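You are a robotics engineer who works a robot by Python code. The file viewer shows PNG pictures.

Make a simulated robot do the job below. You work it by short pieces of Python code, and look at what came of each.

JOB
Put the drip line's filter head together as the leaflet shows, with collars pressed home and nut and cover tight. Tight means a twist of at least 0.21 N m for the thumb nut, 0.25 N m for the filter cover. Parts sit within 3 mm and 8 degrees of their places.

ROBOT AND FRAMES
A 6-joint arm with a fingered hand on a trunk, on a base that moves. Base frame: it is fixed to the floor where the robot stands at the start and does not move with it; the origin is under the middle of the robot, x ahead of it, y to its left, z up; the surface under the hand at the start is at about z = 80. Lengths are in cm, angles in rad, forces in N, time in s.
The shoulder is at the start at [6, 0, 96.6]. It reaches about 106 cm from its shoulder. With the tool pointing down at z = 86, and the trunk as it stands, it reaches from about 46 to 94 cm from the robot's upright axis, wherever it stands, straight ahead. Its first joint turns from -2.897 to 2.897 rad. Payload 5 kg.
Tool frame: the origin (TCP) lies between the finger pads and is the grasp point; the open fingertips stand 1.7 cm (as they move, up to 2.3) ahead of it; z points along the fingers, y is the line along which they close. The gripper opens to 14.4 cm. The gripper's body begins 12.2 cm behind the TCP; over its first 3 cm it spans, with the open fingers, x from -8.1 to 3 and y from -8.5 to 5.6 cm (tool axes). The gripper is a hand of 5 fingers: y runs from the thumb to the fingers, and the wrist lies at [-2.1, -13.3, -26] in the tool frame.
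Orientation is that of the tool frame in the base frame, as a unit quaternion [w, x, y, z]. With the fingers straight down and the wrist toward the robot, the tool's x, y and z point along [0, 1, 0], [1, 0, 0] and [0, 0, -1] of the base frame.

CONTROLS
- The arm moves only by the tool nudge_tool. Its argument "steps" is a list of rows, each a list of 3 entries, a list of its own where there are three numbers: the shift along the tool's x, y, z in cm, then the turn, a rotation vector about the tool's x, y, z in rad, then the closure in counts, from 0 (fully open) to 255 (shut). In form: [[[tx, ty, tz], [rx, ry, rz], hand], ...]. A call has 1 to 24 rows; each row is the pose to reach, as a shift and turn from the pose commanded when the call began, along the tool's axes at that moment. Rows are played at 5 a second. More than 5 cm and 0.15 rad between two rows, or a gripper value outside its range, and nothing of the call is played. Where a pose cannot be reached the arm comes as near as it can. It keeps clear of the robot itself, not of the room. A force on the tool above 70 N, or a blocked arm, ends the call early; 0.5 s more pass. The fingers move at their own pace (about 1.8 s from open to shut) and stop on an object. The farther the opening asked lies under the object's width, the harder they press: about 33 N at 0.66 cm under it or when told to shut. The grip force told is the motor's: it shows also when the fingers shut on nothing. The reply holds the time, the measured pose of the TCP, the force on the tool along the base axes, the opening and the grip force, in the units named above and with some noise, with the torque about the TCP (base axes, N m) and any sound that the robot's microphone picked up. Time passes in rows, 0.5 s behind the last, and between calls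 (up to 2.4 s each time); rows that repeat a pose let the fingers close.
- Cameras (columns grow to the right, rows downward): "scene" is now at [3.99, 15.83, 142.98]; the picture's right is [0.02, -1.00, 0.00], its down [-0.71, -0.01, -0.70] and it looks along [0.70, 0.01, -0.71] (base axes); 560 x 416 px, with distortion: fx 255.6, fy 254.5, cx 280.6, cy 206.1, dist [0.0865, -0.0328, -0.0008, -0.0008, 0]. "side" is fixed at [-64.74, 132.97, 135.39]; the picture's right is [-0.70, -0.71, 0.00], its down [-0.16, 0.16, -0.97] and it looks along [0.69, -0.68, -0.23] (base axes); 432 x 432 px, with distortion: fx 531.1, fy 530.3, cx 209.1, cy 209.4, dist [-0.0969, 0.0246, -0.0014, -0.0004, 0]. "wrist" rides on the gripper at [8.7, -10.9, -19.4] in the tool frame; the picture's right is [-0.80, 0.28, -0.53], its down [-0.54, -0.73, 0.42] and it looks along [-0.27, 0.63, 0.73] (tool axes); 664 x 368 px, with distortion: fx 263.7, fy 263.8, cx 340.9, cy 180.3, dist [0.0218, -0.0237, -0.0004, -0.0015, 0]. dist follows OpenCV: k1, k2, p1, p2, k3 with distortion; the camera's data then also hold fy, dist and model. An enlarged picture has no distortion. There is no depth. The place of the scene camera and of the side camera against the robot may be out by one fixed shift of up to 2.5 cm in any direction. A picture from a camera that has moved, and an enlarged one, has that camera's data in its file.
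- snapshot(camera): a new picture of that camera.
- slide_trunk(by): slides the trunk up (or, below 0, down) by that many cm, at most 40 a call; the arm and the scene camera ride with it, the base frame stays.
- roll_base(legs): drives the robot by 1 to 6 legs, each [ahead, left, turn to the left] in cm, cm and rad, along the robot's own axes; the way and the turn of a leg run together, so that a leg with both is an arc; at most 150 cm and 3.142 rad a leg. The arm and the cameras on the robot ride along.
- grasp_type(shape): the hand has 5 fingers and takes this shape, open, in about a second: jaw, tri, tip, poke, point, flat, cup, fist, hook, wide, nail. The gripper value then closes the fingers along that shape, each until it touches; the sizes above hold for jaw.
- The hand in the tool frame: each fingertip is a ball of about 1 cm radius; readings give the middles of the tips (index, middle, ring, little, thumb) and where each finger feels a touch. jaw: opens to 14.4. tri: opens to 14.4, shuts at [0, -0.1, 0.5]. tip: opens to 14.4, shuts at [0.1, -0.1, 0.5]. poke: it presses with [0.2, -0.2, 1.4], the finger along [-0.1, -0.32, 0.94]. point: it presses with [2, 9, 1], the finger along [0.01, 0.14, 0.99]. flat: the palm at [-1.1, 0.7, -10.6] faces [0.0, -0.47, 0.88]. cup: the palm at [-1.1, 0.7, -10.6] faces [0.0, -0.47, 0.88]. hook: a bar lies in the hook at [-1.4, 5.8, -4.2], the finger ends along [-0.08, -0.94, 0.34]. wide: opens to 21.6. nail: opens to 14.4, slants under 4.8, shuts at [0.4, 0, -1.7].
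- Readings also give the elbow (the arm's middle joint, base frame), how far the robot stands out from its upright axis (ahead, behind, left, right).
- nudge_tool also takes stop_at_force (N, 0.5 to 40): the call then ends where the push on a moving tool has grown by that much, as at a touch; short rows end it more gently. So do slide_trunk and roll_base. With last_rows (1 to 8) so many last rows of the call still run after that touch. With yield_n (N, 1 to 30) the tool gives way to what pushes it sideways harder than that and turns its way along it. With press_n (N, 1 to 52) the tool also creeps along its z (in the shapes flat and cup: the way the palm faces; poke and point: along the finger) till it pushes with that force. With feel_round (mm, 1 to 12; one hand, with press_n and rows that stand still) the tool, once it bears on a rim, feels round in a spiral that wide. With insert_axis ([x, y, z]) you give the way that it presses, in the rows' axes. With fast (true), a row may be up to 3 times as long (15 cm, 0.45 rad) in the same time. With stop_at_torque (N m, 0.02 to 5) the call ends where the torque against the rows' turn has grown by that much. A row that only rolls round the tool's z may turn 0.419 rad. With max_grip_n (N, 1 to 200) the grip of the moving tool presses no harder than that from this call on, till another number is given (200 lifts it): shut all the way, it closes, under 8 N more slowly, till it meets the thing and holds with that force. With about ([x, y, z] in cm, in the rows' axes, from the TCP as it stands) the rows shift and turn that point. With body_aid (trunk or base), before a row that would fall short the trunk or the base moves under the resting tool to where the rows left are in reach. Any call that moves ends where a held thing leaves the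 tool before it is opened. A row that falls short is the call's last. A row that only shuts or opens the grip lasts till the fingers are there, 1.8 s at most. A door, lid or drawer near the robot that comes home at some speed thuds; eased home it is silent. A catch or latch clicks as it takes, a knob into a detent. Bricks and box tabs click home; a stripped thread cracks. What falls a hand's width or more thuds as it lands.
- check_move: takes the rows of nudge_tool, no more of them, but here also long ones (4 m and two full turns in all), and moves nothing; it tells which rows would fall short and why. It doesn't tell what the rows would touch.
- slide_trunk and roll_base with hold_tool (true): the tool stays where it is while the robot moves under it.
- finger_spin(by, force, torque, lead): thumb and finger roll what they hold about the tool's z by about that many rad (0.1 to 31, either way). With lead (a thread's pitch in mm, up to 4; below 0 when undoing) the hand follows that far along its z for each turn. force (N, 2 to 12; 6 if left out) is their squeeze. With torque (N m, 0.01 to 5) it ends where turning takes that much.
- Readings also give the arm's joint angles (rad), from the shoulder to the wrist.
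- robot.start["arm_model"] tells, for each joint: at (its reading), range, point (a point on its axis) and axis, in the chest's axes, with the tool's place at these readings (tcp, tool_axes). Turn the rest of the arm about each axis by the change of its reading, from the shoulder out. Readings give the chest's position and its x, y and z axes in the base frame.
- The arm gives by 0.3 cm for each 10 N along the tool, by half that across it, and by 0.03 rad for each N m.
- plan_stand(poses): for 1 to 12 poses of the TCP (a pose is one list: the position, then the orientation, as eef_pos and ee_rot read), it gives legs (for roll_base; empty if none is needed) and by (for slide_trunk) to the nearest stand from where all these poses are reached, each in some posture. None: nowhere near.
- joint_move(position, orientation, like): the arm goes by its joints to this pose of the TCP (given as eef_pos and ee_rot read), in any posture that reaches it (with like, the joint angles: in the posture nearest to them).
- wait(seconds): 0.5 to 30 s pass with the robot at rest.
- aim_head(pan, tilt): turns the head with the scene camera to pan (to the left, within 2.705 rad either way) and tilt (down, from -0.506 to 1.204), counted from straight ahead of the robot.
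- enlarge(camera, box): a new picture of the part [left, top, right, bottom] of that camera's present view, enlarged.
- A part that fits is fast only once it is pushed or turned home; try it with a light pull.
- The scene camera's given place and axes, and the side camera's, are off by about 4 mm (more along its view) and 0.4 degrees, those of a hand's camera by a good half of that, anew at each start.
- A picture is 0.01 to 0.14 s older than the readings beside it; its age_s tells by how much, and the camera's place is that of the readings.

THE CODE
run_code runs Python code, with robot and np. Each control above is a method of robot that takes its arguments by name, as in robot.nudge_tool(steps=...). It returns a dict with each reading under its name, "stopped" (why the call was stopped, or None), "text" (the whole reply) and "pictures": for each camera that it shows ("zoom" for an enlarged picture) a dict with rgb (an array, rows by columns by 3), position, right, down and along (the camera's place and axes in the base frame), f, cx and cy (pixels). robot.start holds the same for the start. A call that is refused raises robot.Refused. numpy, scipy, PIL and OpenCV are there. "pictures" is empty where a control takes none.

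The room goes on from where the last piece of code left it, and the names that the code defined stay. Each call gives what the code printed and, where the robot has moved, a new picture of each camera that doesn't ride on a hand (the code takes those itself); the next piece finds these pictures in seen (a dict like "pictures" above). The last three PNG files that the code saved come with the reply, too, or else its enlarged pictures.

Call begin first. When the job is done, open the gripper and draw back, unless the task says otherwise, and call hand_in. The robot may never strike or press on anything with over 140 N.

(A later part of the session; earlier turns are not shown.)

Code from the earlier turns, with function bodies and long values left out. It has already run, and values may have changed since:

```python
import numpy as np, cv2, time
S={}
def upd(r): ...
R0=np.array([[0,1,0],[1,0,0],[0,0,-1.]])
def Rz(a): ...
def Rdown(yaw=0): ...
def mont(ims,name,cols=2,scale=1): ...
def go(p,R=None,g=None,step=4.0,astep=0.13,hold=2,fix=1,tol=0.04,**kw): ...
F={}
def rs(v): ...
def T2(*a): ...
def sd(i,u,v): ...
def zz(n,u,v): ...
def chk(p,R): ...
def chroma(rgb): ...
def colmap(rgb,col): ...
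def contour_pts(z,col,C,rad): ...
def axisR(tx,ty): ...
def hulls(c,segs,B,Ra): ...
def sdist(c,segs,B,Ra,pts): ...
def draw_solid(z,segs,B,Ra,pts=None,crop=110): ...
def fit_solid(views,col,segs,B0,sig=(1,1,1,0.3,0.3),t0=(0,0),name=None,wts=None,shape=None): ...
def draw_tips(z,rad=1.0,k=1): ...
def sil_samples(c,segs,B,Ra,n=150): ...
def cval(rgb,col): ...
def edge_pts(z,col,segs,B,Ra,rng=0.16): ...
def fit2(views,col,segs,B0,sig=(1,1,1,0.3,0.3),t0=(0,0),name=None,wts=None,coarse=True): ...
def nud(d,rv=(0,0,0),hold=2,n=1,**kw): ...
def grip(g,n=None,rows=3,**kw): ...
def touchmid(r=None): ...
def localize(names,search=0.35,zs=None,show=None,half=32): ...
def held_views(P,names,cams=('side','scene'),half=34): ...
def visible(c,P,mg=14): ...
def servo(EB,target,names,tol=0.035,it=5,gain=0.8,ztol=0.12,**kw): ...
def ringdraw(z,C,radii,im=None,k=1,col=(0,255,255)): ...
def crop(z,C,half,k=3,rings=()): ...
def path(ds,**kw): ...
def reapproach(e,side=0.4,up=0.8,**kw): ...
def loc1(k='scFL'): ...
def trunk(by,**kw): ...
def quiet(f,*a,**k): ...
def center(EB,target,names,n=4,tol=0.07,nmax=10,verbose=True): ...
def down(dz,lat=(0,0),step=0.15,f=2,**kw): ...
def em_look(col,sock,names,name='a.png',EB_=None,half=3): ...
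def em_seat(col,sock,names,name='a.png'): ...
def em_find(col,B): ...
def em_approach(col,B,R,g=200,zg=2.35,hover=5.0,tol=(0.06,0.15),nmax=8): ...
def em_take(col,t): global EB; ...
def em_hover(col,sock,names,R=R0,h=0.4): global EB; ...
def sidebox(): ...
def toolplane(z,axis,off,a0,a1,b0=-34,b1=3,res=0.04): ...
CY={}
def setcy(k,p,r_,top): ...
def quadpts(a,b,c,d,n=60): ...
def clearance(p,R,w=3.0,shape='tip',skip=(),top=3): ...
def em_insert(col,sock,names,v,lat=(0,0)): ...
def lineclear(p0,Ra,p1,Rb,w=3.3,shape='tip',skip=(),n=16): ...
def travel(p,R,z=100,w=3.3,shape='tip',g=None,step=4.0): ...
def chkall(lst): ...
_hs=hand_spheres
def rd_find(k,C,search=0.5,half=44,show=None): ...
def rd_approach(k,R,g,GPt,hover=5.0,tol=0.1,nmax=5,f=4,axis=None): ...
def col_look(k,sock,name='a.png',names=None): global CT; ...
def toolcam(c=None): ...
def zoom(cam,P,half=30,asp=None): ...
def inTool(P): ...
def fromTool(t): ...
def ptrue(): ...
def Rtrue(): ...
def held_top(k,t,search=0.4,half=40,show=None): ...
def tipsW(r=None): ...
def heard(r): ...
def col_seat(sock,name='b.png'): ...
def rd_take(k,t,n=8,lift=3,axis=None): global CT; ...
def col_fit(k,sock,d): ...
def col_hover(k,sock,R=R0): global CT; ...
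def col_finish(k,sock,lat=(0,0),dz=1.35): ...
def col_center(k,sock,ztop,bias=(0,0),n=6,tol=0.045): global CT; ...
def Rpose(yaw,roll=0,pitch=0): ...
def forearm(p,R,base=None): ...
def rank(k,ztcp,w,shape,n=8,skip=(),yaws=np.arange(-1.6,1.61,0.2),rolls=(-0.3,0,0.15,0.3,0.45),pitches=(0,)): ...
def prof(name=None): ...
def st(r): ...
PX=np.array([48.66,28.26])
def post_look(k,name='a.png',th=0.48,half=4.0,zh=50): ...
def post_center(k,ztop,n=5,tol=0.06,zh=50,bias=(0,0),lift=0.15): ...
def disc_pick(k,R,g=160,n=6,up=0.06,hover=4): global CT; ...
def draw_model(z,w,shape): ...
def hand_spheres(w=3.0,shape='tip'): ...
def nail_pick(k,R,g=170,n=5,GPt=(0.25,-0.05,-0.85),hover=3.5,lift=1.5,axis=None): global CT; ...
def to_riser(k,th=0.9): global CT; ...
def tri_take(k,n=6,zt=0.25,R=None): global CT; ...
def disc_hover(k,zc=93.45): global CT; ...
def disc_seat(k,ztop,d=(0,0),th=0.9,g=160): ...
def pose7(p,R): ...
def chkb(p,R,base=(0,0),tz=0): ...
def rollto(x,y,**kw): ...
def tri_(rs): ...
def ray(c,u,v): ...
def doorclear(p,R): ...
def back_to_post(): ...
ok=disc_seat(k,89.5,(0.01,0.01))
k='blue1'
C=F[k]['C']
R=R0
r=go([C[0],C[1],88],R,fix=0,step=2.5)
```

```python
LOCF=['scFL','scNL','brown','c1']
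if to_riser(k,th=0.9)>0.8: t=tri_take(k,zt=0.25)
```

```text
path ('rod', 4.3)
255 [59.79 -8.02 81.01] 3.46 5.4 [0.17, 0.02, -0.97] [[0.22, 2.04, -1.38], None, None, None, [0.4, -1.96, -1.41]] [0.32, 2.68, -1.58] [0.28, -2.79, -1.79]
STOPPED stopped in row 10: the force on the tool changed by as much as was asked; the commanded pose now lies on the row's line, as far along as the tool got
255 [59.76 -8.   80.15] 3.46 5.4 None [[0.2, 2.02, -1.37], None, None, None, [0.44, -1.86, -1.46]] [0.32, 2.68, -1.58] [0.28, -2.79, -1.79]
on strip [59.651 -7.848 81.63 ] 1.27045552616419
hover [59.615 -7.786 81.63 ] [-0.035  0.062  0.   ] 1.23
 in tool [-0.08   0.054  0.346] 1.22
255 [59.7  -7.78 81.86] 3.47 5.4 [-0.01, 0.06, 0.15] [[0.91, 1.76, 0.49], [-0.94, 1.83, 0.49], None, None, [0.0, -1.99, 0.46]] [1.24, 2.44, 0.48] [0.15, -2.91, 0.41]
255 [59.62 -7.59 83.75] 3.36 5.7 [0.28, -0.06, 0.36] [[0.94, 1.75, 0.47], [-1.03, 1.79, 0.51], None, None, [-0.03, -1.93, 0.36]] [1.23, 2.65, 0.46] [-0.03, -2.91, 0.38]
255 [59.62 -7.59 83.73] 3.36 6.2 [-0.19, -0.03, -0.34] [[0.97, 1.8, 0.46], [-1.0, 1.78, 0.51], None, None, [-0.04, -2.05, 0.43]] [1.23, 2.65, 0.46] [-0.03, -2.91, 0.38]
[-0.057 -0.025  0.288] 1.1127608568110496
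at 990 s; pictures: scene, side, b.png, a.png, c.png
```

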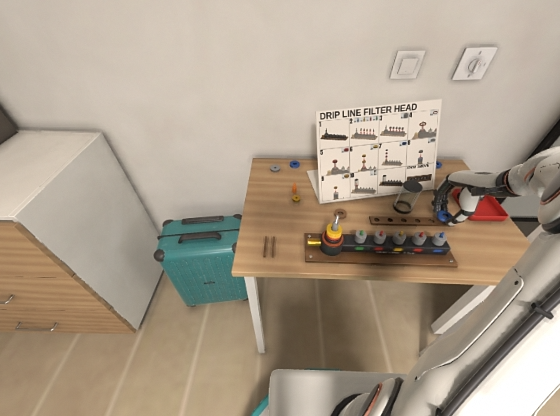

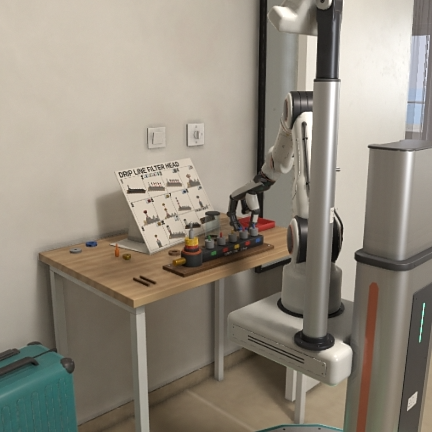

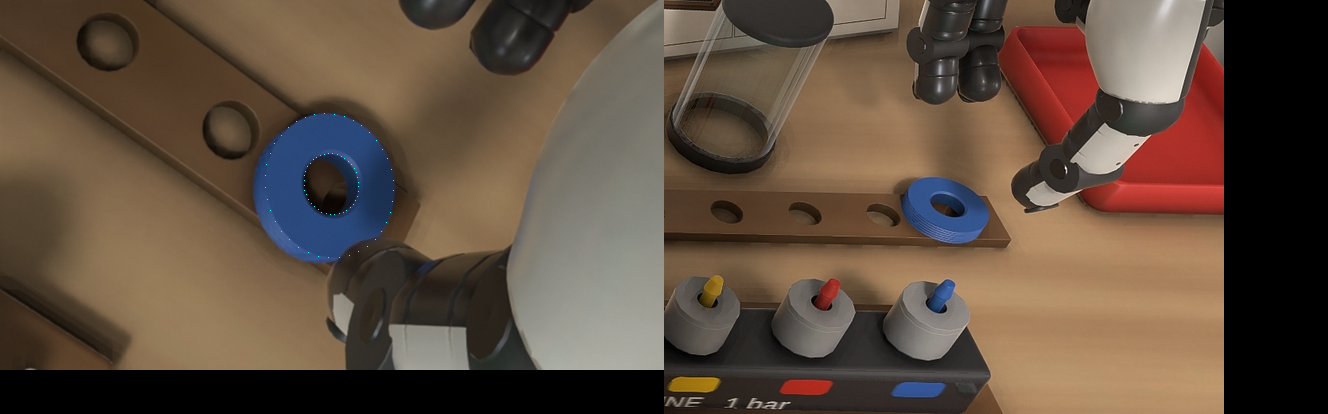

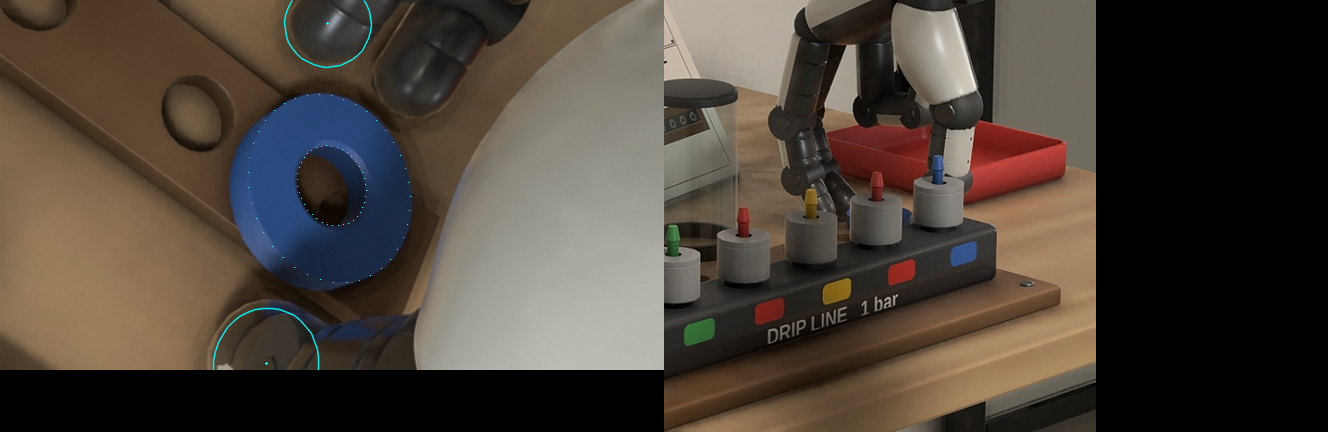

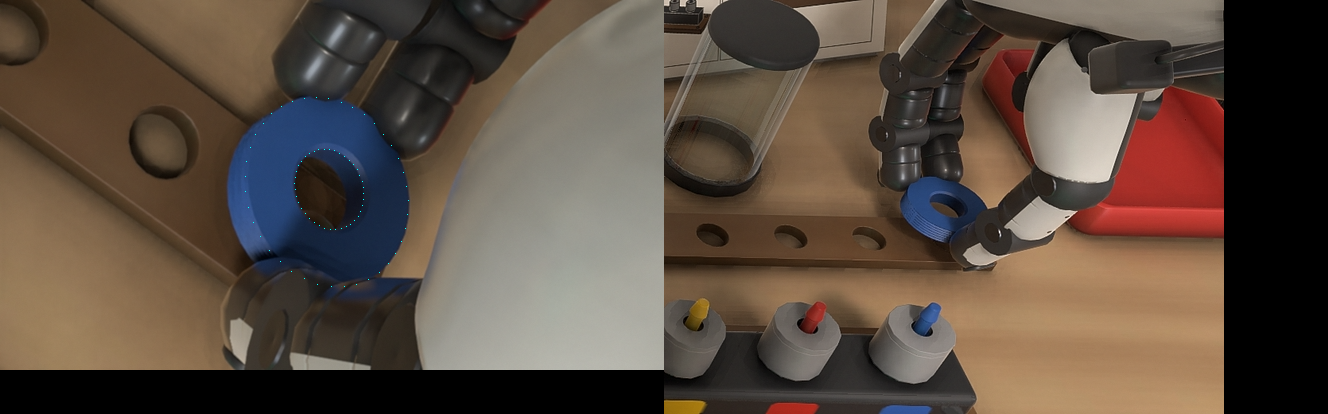

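```python
def hover_seat(k,ztop):
    o=disc_hover(k); print(o)
    if o is None: return False
    e=PX-o[0][:2]
    if np.linalg.norm(e)>0.13: print('not centred'); return False
    ok=disc_seat(k,ztop,tuple(0.5*e+0.01)); print(ok)
    if ok: setcy('stack',PX,2.05,ztop+0.05)
    return ok
hover_seat(k,90.4)
```

```text
255 [48.64 28.36 97.68] 3.48 6.4 [-0.01, 0.47, -0.07] [[0.91, 1.89, 0.61], [-1.03, 1.73, 0.56], None, None, [-0.05, -1.93, 0.38]] [1.18, 2.62, 0.57] [0.09, -2.9, 0.35]
[-0.057 -0.025  0.288] -> [-0.046  0.013  0.288] 0.9551980676497938
e [ 0.089 -0.129 -0.266]
 err [-0.021 -0.179  0.005] mean [-0.021 -0.179  0.005] 1.0
 err [-0.039  0.069  0.055] mean [-0.02   0.034  0.027] 0.94
top [48.699 28.191 93.395] rel [ 0.039 -0.069] in tool [-0.074  0.029  0.288] 0.93 F [0.0, 0.0, -0.4]
(array([48.699, 28.191, 93.395]), array([-0.02 ,  0.034,  0.027]))
[48.82 28.37 90.61] [-0.3, 0.4, 1.5] [[0.93, 1.79, 0.51], [-1.15, 1.77, 0.46], None, None, [-0.04, -1.96, 0.36]] []
top [48.694 28.235 90.295] rel [ 0.034 -0.025] in tool [-0.137  0.031  0.288] 0.81 F [0.11, 0.0, 0.4]
[]
seated (array([48.65 , 28.315, 90.4  ]), 1, np.float64(0.9339650154614241))
True
at 1012 s; pictures: scene, side, a.png, b.png
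```

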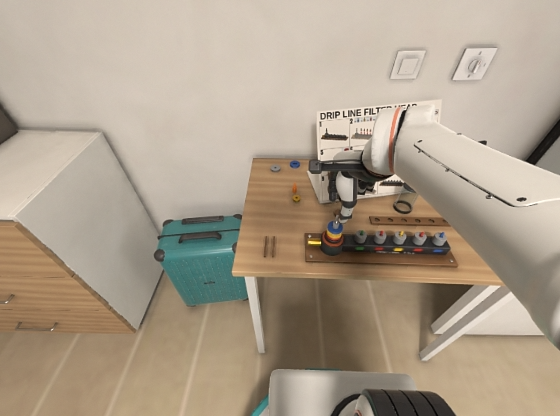

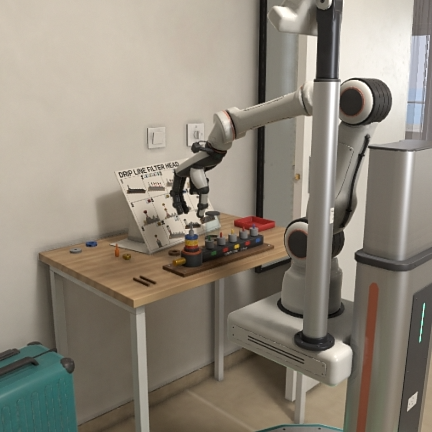

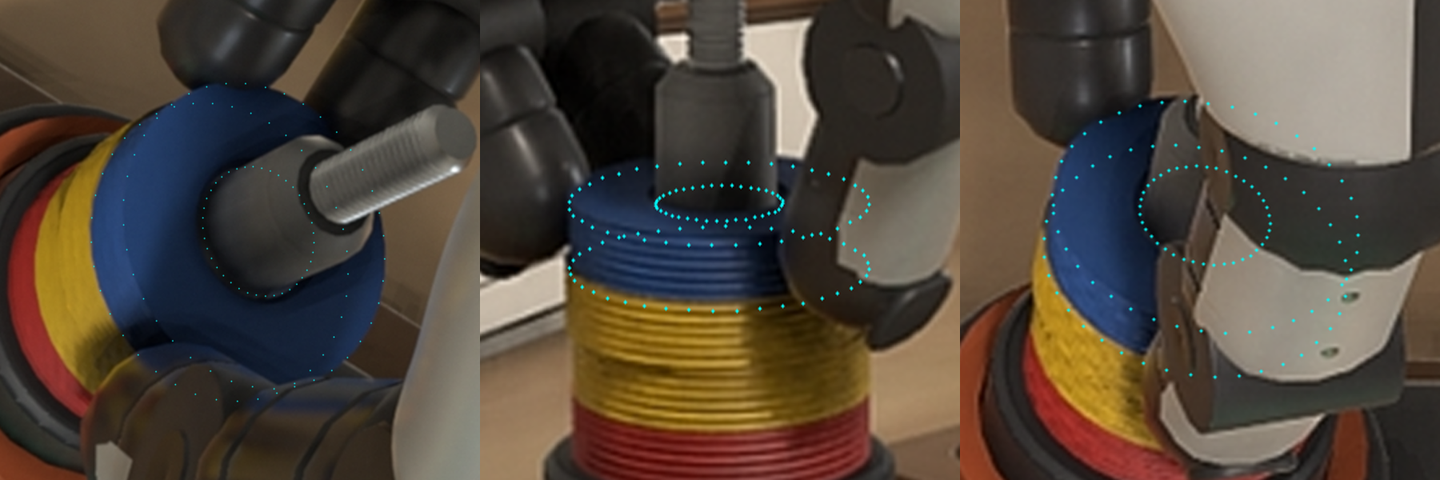

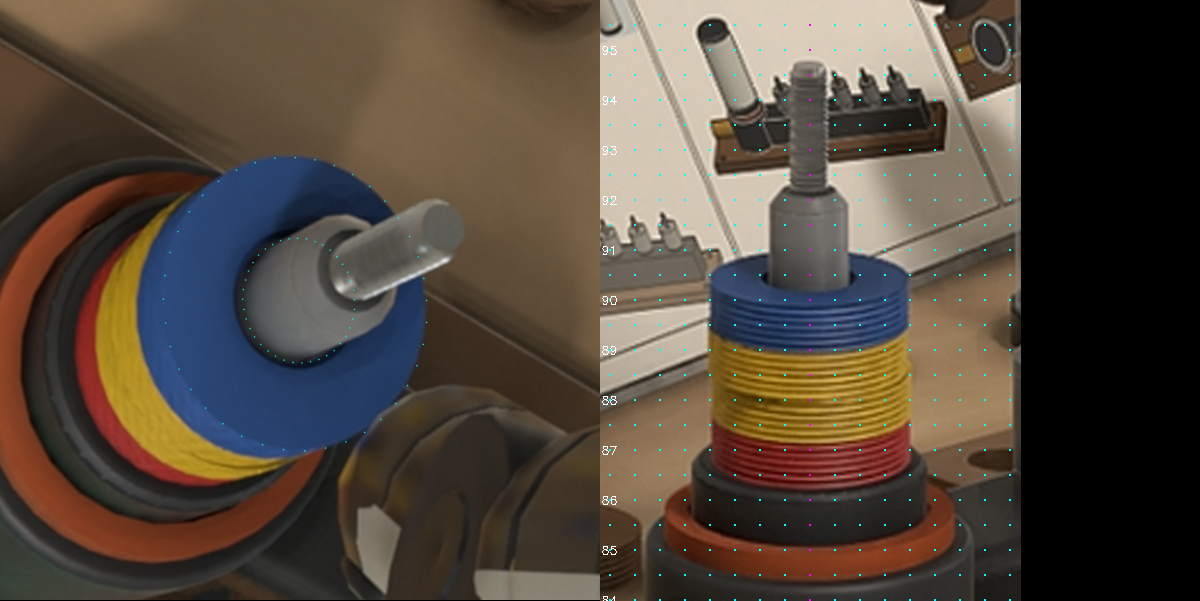

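```python
r=go([52,18,104],R0,fix=0,step=2.5)
r=upd(robot.grasp_type(shape='point')); print(r['text'])
S['g']=0
r=grip(0,rows=5); print(r['fingertips'],r['gripper_width'])
mont([zoom('side',S['p']+[3,0,6],60),robot.snapshot(camera='wrist')['pictures']['wrist']],'a.png',2)
```

```text
time: 1014.8
eef_pos: [52.03, 17.71, 103.8]
ee_rot: [0.003, 0.708, 0.706, -0.001]
ft_force: [-0.2, 0.7, 1.0]
ft_torque: [-0.04, 0.0, 0.02]
gripper_width: 0.01
grasp_force: 0.1
shape: point
fingertips: [[2.01, 9.43, -0.27], [-1.42, -1.13, -7.91], [-3.45, -1.54, -8.19], [-5.37, -1.53, -8.71], [2.68, 4.64, -3.81]]
joint angles: [0.309, -0.305, 0.0, 2.039, 0.009, 0.934, -0.681]
elbow: [-0.5, 28.56, 132.33]
trunk travel left (down, up): [-38.6, 20.4]
robot x, y, heading: [-0.0, 26.25, -0.004]
stands out: [62.7, 31.9, 31.9, 31.9]
chest position: [0.11, 26.29, 97.65]
chest axes: [[1.0, -0.0041, -0.0003], [0.0041, 1.0, -0.0002], [0.0003, 0.0002, 1.0]]
head pan, tilt: [0.017, 0.792]
[[2.01, 8.86, -0.01], [-1.27, -0.94, -8.22], [-3.55, -1.39, -8.95], [-5.18, -1.36, -9.5], [2.56, 4.46, -3.7]] 13.65
at 1016 s; pictures: scene, side, a.png
```

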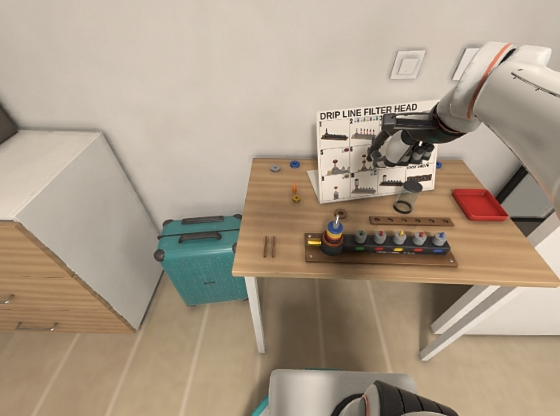

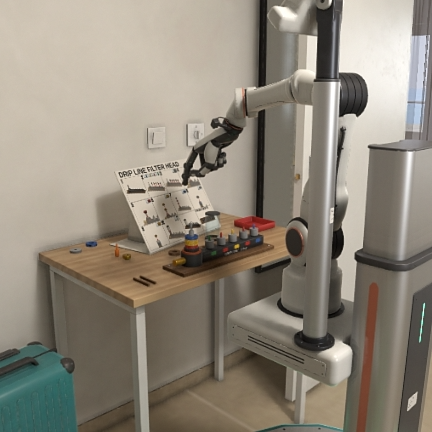

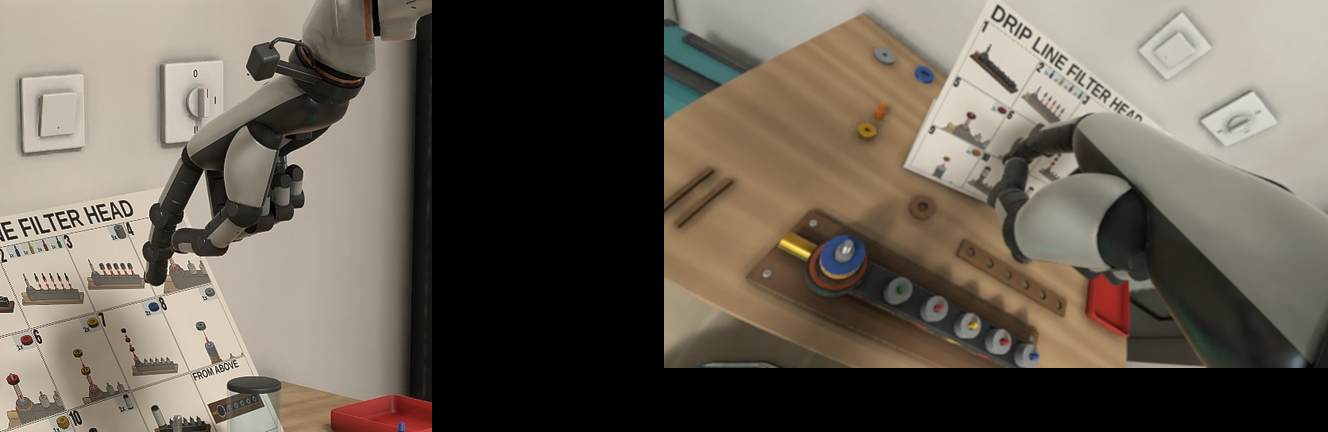

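```python
_hs_nail=hand_spheres
def hand_spheres(w=3.0,shape='tip'):
    if shape!='point': return _hs_nail(w,shape)
    H=_hs(3.0,'tip'); keep=~(((H[:,0]>-0.5)&(H[:,2]>-10.5)&(H[:,0]<2)))
    ch=[[(2.56,4.46,-3.7,1.15),(2.2,0.8,-3.4,1.6),(1.5,-3,-6,1.8),(1.2,-5,-11,2.3)],[(2.0,8.9,0,1.05),(2.0,8.6,-3,1.25),(1.8,8.0,-6,1.4),(1.2,4.6,-11.5,1.5)]]
    out=list(H[keep])
    for c in ch:
        c=np.array(c,float)
        for p_,q_ in zip(c[:-1],c[1:]):
            n=int(np.linalg.norm(p_[:3]-q_[:3])/0.5)+1; out+=[p_+(q_-p_)*i/n for i in range(n+1)]
    return np.array(out)
PT=np.array([2.0,8.87,0.0])
print(Rpose(0,0.2,0)@[0,0.14,0.99])
CY.pop('blue1',None); CY.pop('yelR',None)
for k,xs,ys in (('blueR',(80,82,84,86),(-18,-20,-22)),('blueFarL',(80,82,84,86,88),(37,39,41,43))):
    for x in xs:
        row=[]
        for y in ys:
            best=max([(min(clearance([x,y,z],Rdown(yw),5,'nail',skip=(k,),top=1)[0][1] for z in (79.4,84,90)),round(yw,1)) for yw in np.arange(-1.4,1.41,0.2) if forearm([x,y,79.4],Rdown(yw),base=(16,2) if k=='blueR' else (16,30))>3])
            row.append((y,best))
        print(k,x,row)
```

```text
[ 0.14  -0.197 -0.97 ]
blueR 80 [(-18, (0.7, np.float64(-0.8))), (-20, (1.4, np.float64(1.2))), (-22, (2.8, np.float64(1.4)))]
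blueR 82 [(-18, (1.7, np.float64(0.8))), (-20, (2.4, np.float64(1.0))), (-22, (3.6, np.float64(1.2)))]
blueR 84 [(-18, (3.3, np.float64(0.6))), (-20, (3.2, np.float64(0.6))), (-22, (3.2, np.float64(0.6)))]
blueR 86 [(-18, (1.9, np.float64(0.4))), (-20, (1.9, np.float64(0.4))), (-22, (1.9, np.float64(0.4)))]
blueFarL 80 [(37, (-1.0, np.float64(-1.4))), (39, (0.8, np.float64(-1.4))), (41, (1.0, np.float64(-0.2))), (43, (2.0, np.float64(-0.4)))]
blueFarL 82 [(37, (-1.0, np.float64(-1.4))), (39, (0.9, np.float64(-1.4))), (41, (1.7, np.float64(-1.2))), (43, (2.4, np.float64(-0.8)))]
blueFarL 84 [(37, (-1.0, np.float64(-1.4))), (39, (0.7, np.float64(-1.4))), (41, (1.7, np.float64(-0.4))), (43, (2.2, np.float64(-1.0)))]
blueFarL 86 [(37, (-0.4, np.float64(-1.0))), (39, (0.9, np.float64(-0.6))), (41, (2.2, np.float64(-0.4))), (43, (1.3, np.float64(-0.6)))]
blueFarL 88 [(37, (0.9, np.float64(-1.0))), (39, (1.2, np.float64(-0.8))), (41, (0.3, np.float64(-0.6))), (43, (-0.1, np.float64(-0.0)))]
at 1016 s; pictures: none, as the robot has not moved
```

```python
print(Rpose(0,0,0.2)@[0,0.14,0.99])
k='blueFarL'
for yaw in (-0.4,-0.6,-0.8,-1.0):
    for pit in (0,0.15,-0.15):
        R=Rpose(yaw,0,pit); out=[]
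        for tp in ([90.32,37.8,81.5],[90.32,37.8,88],[85,41,81.5]):
            p=np.array(tp)-R@PT; out.append(clearance(p,R,0,'point',skip=(k,),top=2))
        p=np.array([90.32,37.8,81.5])-R@PT
        print(yaw,pit,out,forearm(p,R),chk(p,R)[:40].split('\n')[0])
```

```text
[ 0.334  0.    -0.942]
-0.4 0 [[('leaf', 1.8), ('plate', 4.2)], [('leaf', 0.0), ('wall', 4.9)], [('emO_t', 1.7), ('plate', 2.3)]] 11.3 every row is in reach
-0.4 0.15 [[('leaf', 2.3), ('plate', 3.6)], [('leaf', 0.4), ('wall', 4.9)], [('emO_t', 0.4), ('emO', 2.2)]] 13.4 every row is in reach
-0.4 -0.15 [[('leaf', 1.2), ('wall', 4.5)], [('leaf', -0.4), ('wall', 4.5)], [('plate', 2.3), ('leaf', 2.6)]] 8.5 every row is in reach
-0.6 0 [[('plate', 3.3), ('leaf', 3.6)], [('leaf', 1.4), ('wall', 4.9)], [('emO_t', 2.2), ('plate', 2.3)]] 13.5 every row is in reach
-0.6 0.15 [[('plate', 2.5), ('emO_t', 3.2)], [('leaf', 2.0), ('wall', 4.9)], [('emO_t', 1.4), ('plate', 2.4)]] 16.0 every row is in reach
-0.6 -0.15 [[('leaf', 3.0), ('plate', 4.2)], [('leaf', 0.9), ('wall', 4.5)], [('plate', 2.3), ('emO_t', 3.2)]] 10.4 every row is in reach
-0.8 0 [[('plate', 2.5), ('emO_t', 4.6)], [('leaf', 2.8), ('wall', 4.9)], [('plate', 2.4), ('emO_t', 2.4)]] 15.7 every row is in reach
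-0.8 0.15 [[('plate', 1.4), ('emO_t', 3.3)], [('leaf', 3.9), ('wall', 4.9)], [('emO_t', 1.6), ('plate', 2.4)]] 18.6 every row is in reach
-0.8 -0.15 [[('plate', 3.6), ('leaf', 4.4)], [('leaf', 2.0), ('wall', 4.6)], [('plate', 2.4), ('emO_t', 3.3)]] 12.3 every row is in reach
-1.0 0 [[('plate', 2.3), ('wall', 4.8)], [('leaf', 4.5), ('wall', 4.8)], [('plate', 2.4), ('emO_t', 3.3)]] 17.7 every row is in reach
-1.0 0.15 [[('plate', 1.1), ('emO_t', 4.3)], [('wall', 4.9), ('leaf', 6.0)], [('plate', 2.4), ('emO_t', 3.1)]] 20.7 every row is in reach
-1.0 -0.15 [[('plate', 3.5), ('wall', 4.6)], [('leaf', 3.1), ('wall', 4.6)], [('plate', 2.4), ('emO_t', 3.6)]] 14.1 every row is in reach
at 1016 s; pictures: scene, side
```

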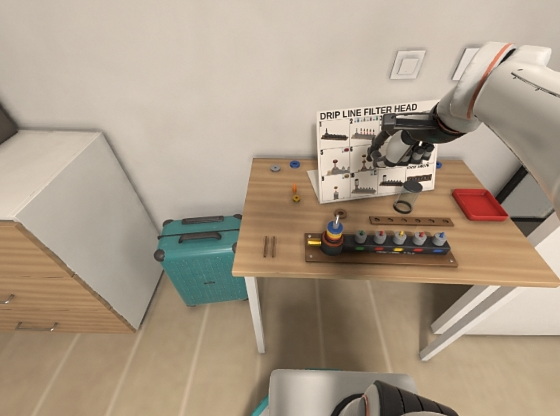

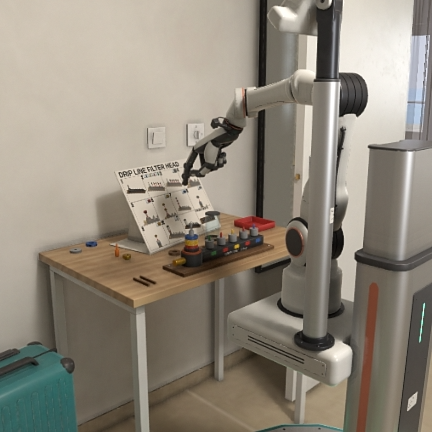

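```python
R=Rpose(-0.95,0,-0.1); C=F[k]['C']
way=[([55,44,102],Rdown(-0.4)),([72,51,96],R),(np.array([C[0],C[1],85.0])-R@PT,R)]
p0,R_=S['p'],S['R']
for p,Rw in way: print(lineclear(p0,R_,p,Rw,0,'point'),forearm(p,Rw)); p0,R_=p,Rw
for p,Rw in way[:2]: r=go(p,Rw,fix=0,step=3,hold=0)
r=go(way[2][0],R,fix=0,step=2,stop_at_force=5); st(r); print(r['joint angles'])
P,sc_,z=rd_find(k,C,0.6); print(P,sc_)
tipw=S['p']+S['R']@np.array(r['fingertips'][0]); print(tipw)
mont([draw_tips(dict(z,rgb=ringdraw(z,P,F[k]['radii']))),zoom('side',C+[0,0,2],36),zoom('scene',C+[0,0,2],35)],'a.png',3)
```

```text
('rod', 11.3) 42.7
('leaf', 11.6) 30.5
('blueFarL', 2.9) 15.7
0 [83.55 43.93 85.88] 13.65 0.0 [0.07, 0.18, -0.29] None [2.01, 8.86, -0.01] [2.56, 4.46, -3.7]
[-0.351, 1.038, 0.0, 0.602, -1.026, 1.635, 0.887]
[90.506 37.739 80.98 ] 0.94440298674013
[90.303 37.914 85.01 ]
at 1028 s; pictures: scene, side, a.png
```

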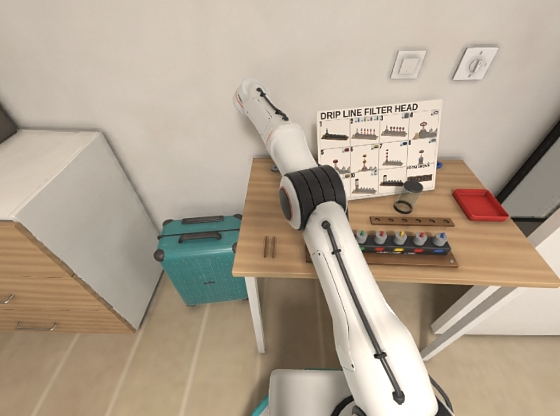

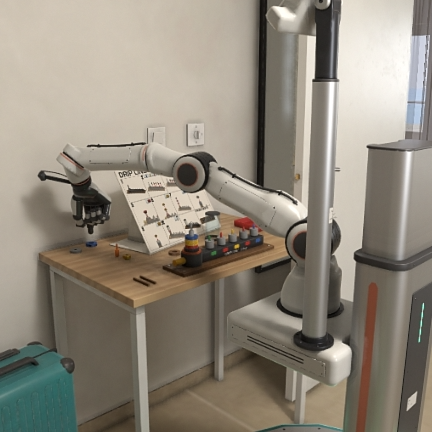

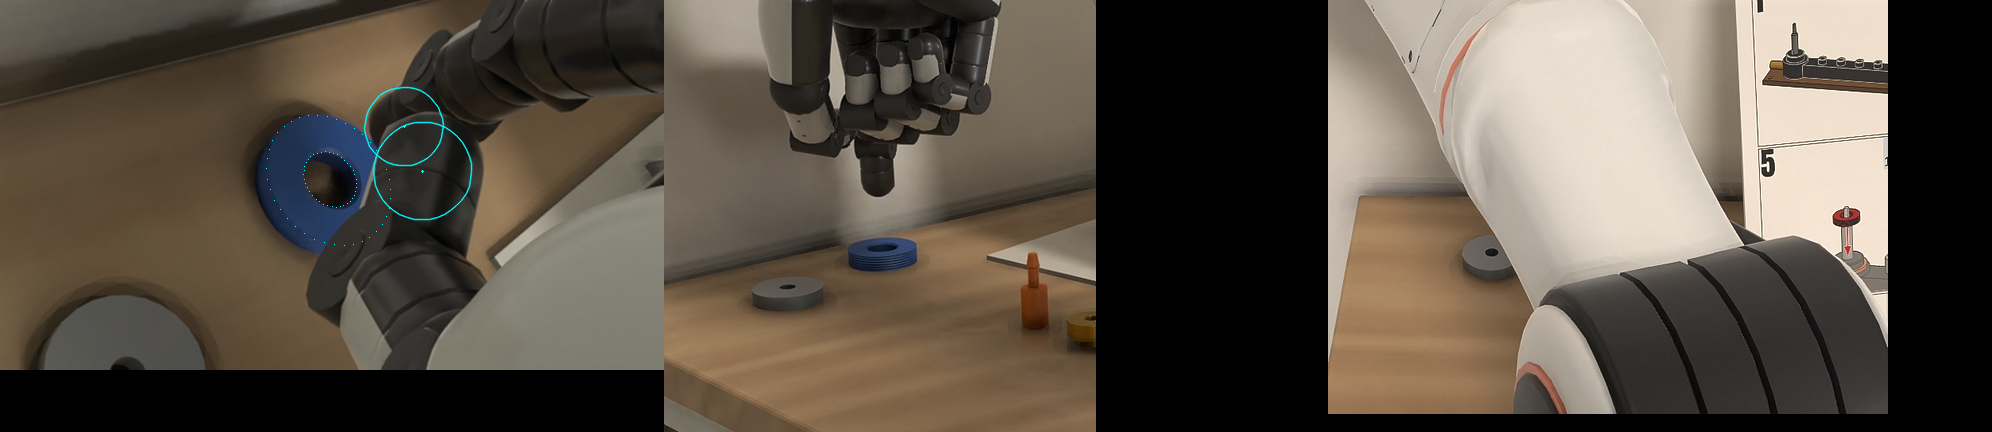

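```python
def tipnow(): return S['p']+S['R']@np.array(S['r']['fingertips'][0])
tg=np.array([P[0],P[1],82.6]); r=nud(tg-tipnow(),n=3); print(tipnow())
P2,sc_,z=rd_find(k,C,0.5); print(P2,sc_)
e=(P2+P)/2-tipnow()
r=down(1.6,(e[0]*0.5,e[1]*0.5),f=1.5,step=0.1); st(r); print(tipnow())
P2,sc_,z=rd_find(k,C,0.5); print(P2,sc_)
mont([draw_tips(dict(z,rgb=ringdraw(z,P2,F[k]['radii']))),crop(zoom('side',C+[0,0,1],36),C+[0,0,1],4)],'a.png',2)
```

```text
[90.503 37.694 82.57 ]
[90.45  37.764 80.98 ] 0.48945862092662984
STOPPED stopped in row 11: the force on the tool changed by as much as was asked; the commanded pose now lies on the row's line, as far along as the tool got
0 [83.83 43.84 82.59] 13.65 0.0 None [[1.87, 9.77, 0.83], None, None, None, None] [2.01, 8.86, -0.01] [2.56, 4.46, -3.7]
[90.581 37.819 81.746]
[90.327 37.745 80.98 ] 0.45511147730201895
at 1032 s; pictures: scene, side, a.png
```

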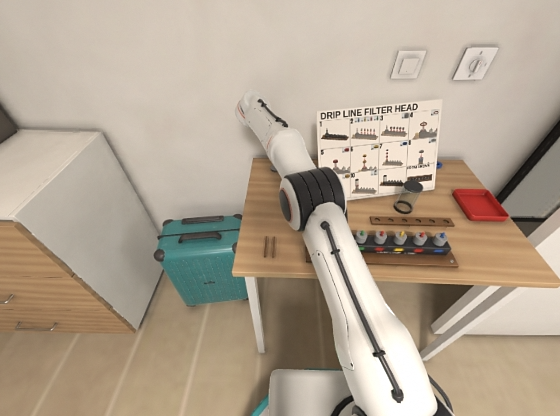

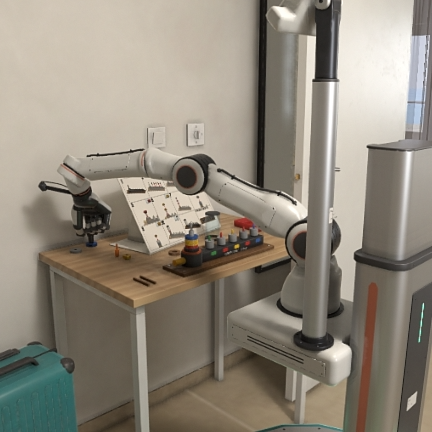

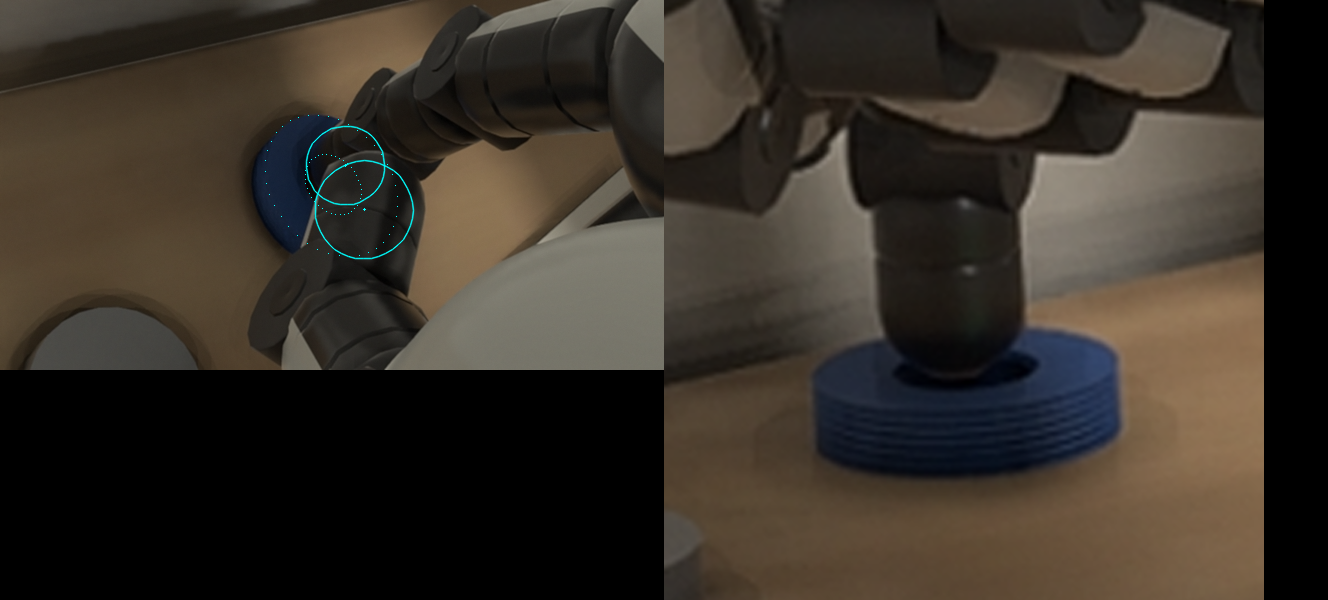

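```python
u=np.array([85-90.45,41-37.77,0]); L_=np.linalg.norm(u); u/=L_
r=path([u*0.15*i for i in range(1,15)]+[u*2.1]*2,press_n=2); st(r); print(tipnow(),r['ft_force'])
Cn=tipnow(); Cn[2]=80.98
mont([draw_tips(zoom('wrist',Cn,44)),crop(zoom('side',Cn+[0,0,1],36),Cn+[0,0,1],4)],'a.png',2)
```

```text
0 [82.22 44.88 82.29] 0.0 0.2 [0.36, -0.53, 2.4] [[1.92, 8.8, 0.59], None, None, None, None] [2.01, 8.86, -0.01] [2.56, 4.46, -3.7]
[88.989 38.87  81.517] [0.4, -0.9, 2.8]
at 1036 s; pictures: scene, side, a.png
```

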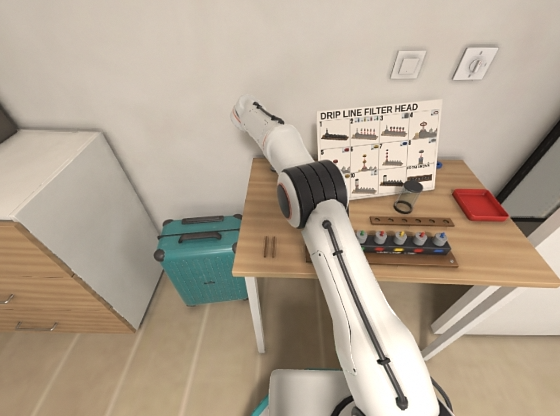

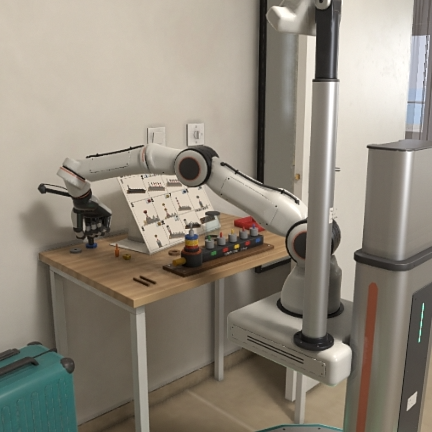

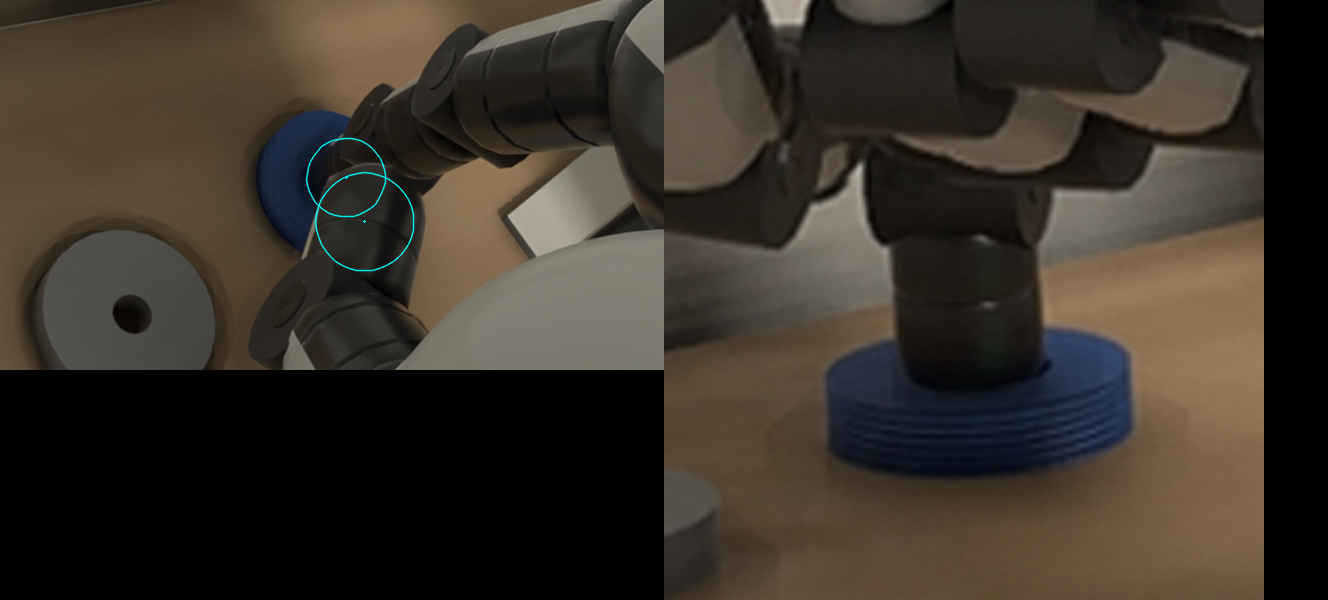

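```python
d=np.array([84.9,41.0,0])-tipnow()*[1,1,0]
r=path([d*i/20 for i in range(1,21)]+[d]*2,press_n=2); st(r); print(tipnow())
Cn=tipnow(); Cn[2]=80.98
r=path([[0,0,0.2],[0,0,0.5],[0,0,1],[0,0,2],[0,0,3.5],[0,0,5],[0,0,5]]); st(r)
P,sc_,z=rd_find(k,Cn,0.8); print(P,sc_); F[k]['C']=P; setcy(k,P,2.0,81.0)
Pp,sp,zp=rd_find('plate',F['plate']['C'],0.5); print(Pp,sp)
mont([draw_tips(dict(z,rgb=ringdraw(z,P,F[k]['radii']))),zoom('side',P+[0,0,2],36)],'a.png',2)
for yw in (-0.2,-0.4,-0.6,-0.8,-1.0,-1.2): print(yw,[clearance([P[0],P[1],z_],Rdown(yw),5,'nail',skip=(k,),top=3) for z_ in (79.4,84,90)],forearm([P[0],P[1],79.4],Rdown(yw)),chk([P[0],P[1],79.4],Rdown(yw))[:20])
```

```text
0 [77.99 47.03 82.23] 13.62 0.1 [-0.06, 0.14, 1.89] [[1.79, 8.83, 0.54], None, None, None, None] [1.89, 8.78, 0.03] [2.56, 4.46, -3.7]
[84.613 41.02  81.408]
0 [78.12 46.94 87.19] 13.62 0.2 None None [1.88, 8.95, -0.05] [2.56, 4.46, -3.7]
[84.751 40.88  80.98 ] 1.0528593917897542
[87.661 45.668 80.931] 1.7279021964957617
-0.2 [[('plate', 2.2), ('wall', 3.1), ('emO', 3.2)], [('leaf', 2.8), ('wall', 3.1), ('emO_t', 4.1)], [('leaf', 1.6), ('wall', 3.1), ('emO_t', 8.3)]] 7.9 every row is in reac
-0.4 [[('plate', 2.9), ('wall', 3.4), ('leaf', 3.7)], [('wall', 3.4), ('leaf', 3.5), ('plate', 5.0)], [('leaf', 1.9), ('wall', 3.4), ('emO_t', 8.9)]] 9.7 every row is in reac
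-0.6 [[('plate', 3.1), ('leaf', 3.6), ('wall', 3.9)], [('leaf', 3.8), ('wall', 3.9), ('plate', 5.2)], [('leaf', 1.8), ('wall', 3.9), ('emO_t', 9.7)]] 11.4 every row is in reac
-0.8 [[('plate', 2.5), ('leaf', 3.6), ('wall', 4.7)], [('leaf', 3.9), ('wall', 4.7), ('plate', 4.8)], [('leaf', 1.5), ('wall', 4.7), ('plate', 10.1)]] 12.9 every row is in reac
-1.0 [[('plate', 1.8), ('leaf', 2.9), ('emO_t', 4.6)], [('leaf', 3.6), ('plate', 4.4), ('wall', 5.7)], [('leaf', 1.2), ('wall', 5.7), ('plate', 9.9)]] 14.2 every row is in reac
-1.2 [[('plate', 1.0), ('leaf', 2.1), ('emO_t', 4.2)], [('leaf', 3.4), ('plate', 4.0), ('wall', 5.6)], [('leaf', 1.6), ('wall', 5.6), ('plate', 9.8)]] 14.9 every row is in reac
at 1042 s; pictures: scene, side, a.png
```

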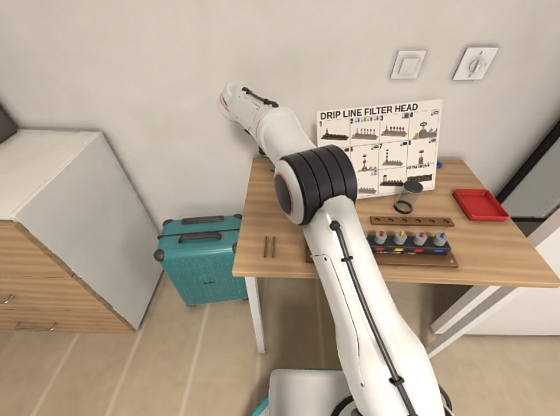

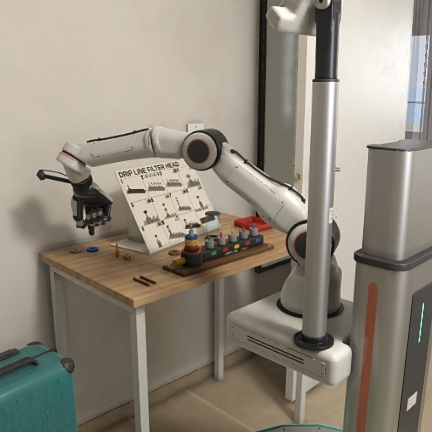

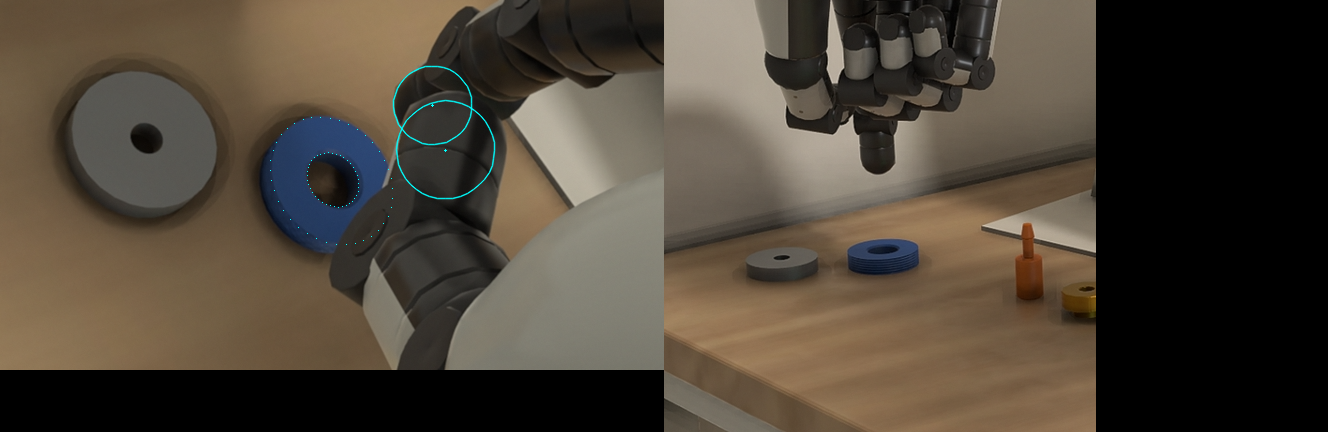

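```python
R=Rdown(-0.6); C=F[k]['C']
r=go([76,49,92],R,fix=0,step=2.5)
r=upd(robot.grasp_type(shape='nail')); r=grip(163,rows=10); r=grip(170,rows=5); st(r)
print(lineclear(S['p'],S['R'],[C[0],C[1]+1.5,86],R,5,'nail'))
r=go([C[0],C[1]+1.5,86],R,fix=0,step=2,stop_at_force=5)
t=nail_pick(k,R)
```

```text
170 [75.76 49.11 91.98] 4.47 0.1 [0.01, -0.17, 0.05] None [0.19, 3.4, -1.64] [0.14, -3.48, -1.81]
('wall', 4.0)
hover [84.777 40.899 80.98 ] [0.026 0.02  0.   ] 1.08
 in tool [ 0.155 -0.102 -0.762] 1.04
170 [84.88 40.74 79.51] 4.54 0.0 [0.98, 0.16, 1.95] [[0.69, 2.89, -0.44], None, None, None, None] [0.19, 3.4, -1.64] [0.14, -3.48, -1.81]
[ 0.115 -0.129 -1.484]
255 [84.78 40.75 79.37] 3.62 3.1 [0.64, -0.29, 2.18] [[0.37, 2.08, -1.05], None, None, None, [0.26, -2.1, -1.51]] [0.26, 2.73, -1.67] [0.31, -3.05, -1.8]
255 [84.77 40.75 79.36] 3.6 4.6 [0.03, 0.06, 2.58] [[0.31, 2.06, -1.28], None, None, None, [0.23, -1.98, -1.49]] [0.26, 2.73, -1.67] [0.37, -2.87, -1.75]
255 [84.8  40.64 80.84] 3.5 2.7 [-0.07, 0.24, 0.16] [[0.11, 1.99, -1.49], None, None, None, [0.24, -2.02, -1.42]] [0.31, 2.82, -1.55] [0.37, -2.87, -1.75]
255 [84.8  40.65 80.81] 3.5 3.0 [0.32, 0.2, 0.1] [[0.11, 1.98, -1.38], None, None, None, [0.15, -2.04, -1.4]] [0.31, 2.82, -1.55] [0.37, -2.87, -1.75]
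[ 0.177 -0.115 -1.553] 0.9355482094727807
at 1069 s; pictures: scene, side, a.png, c.png
```

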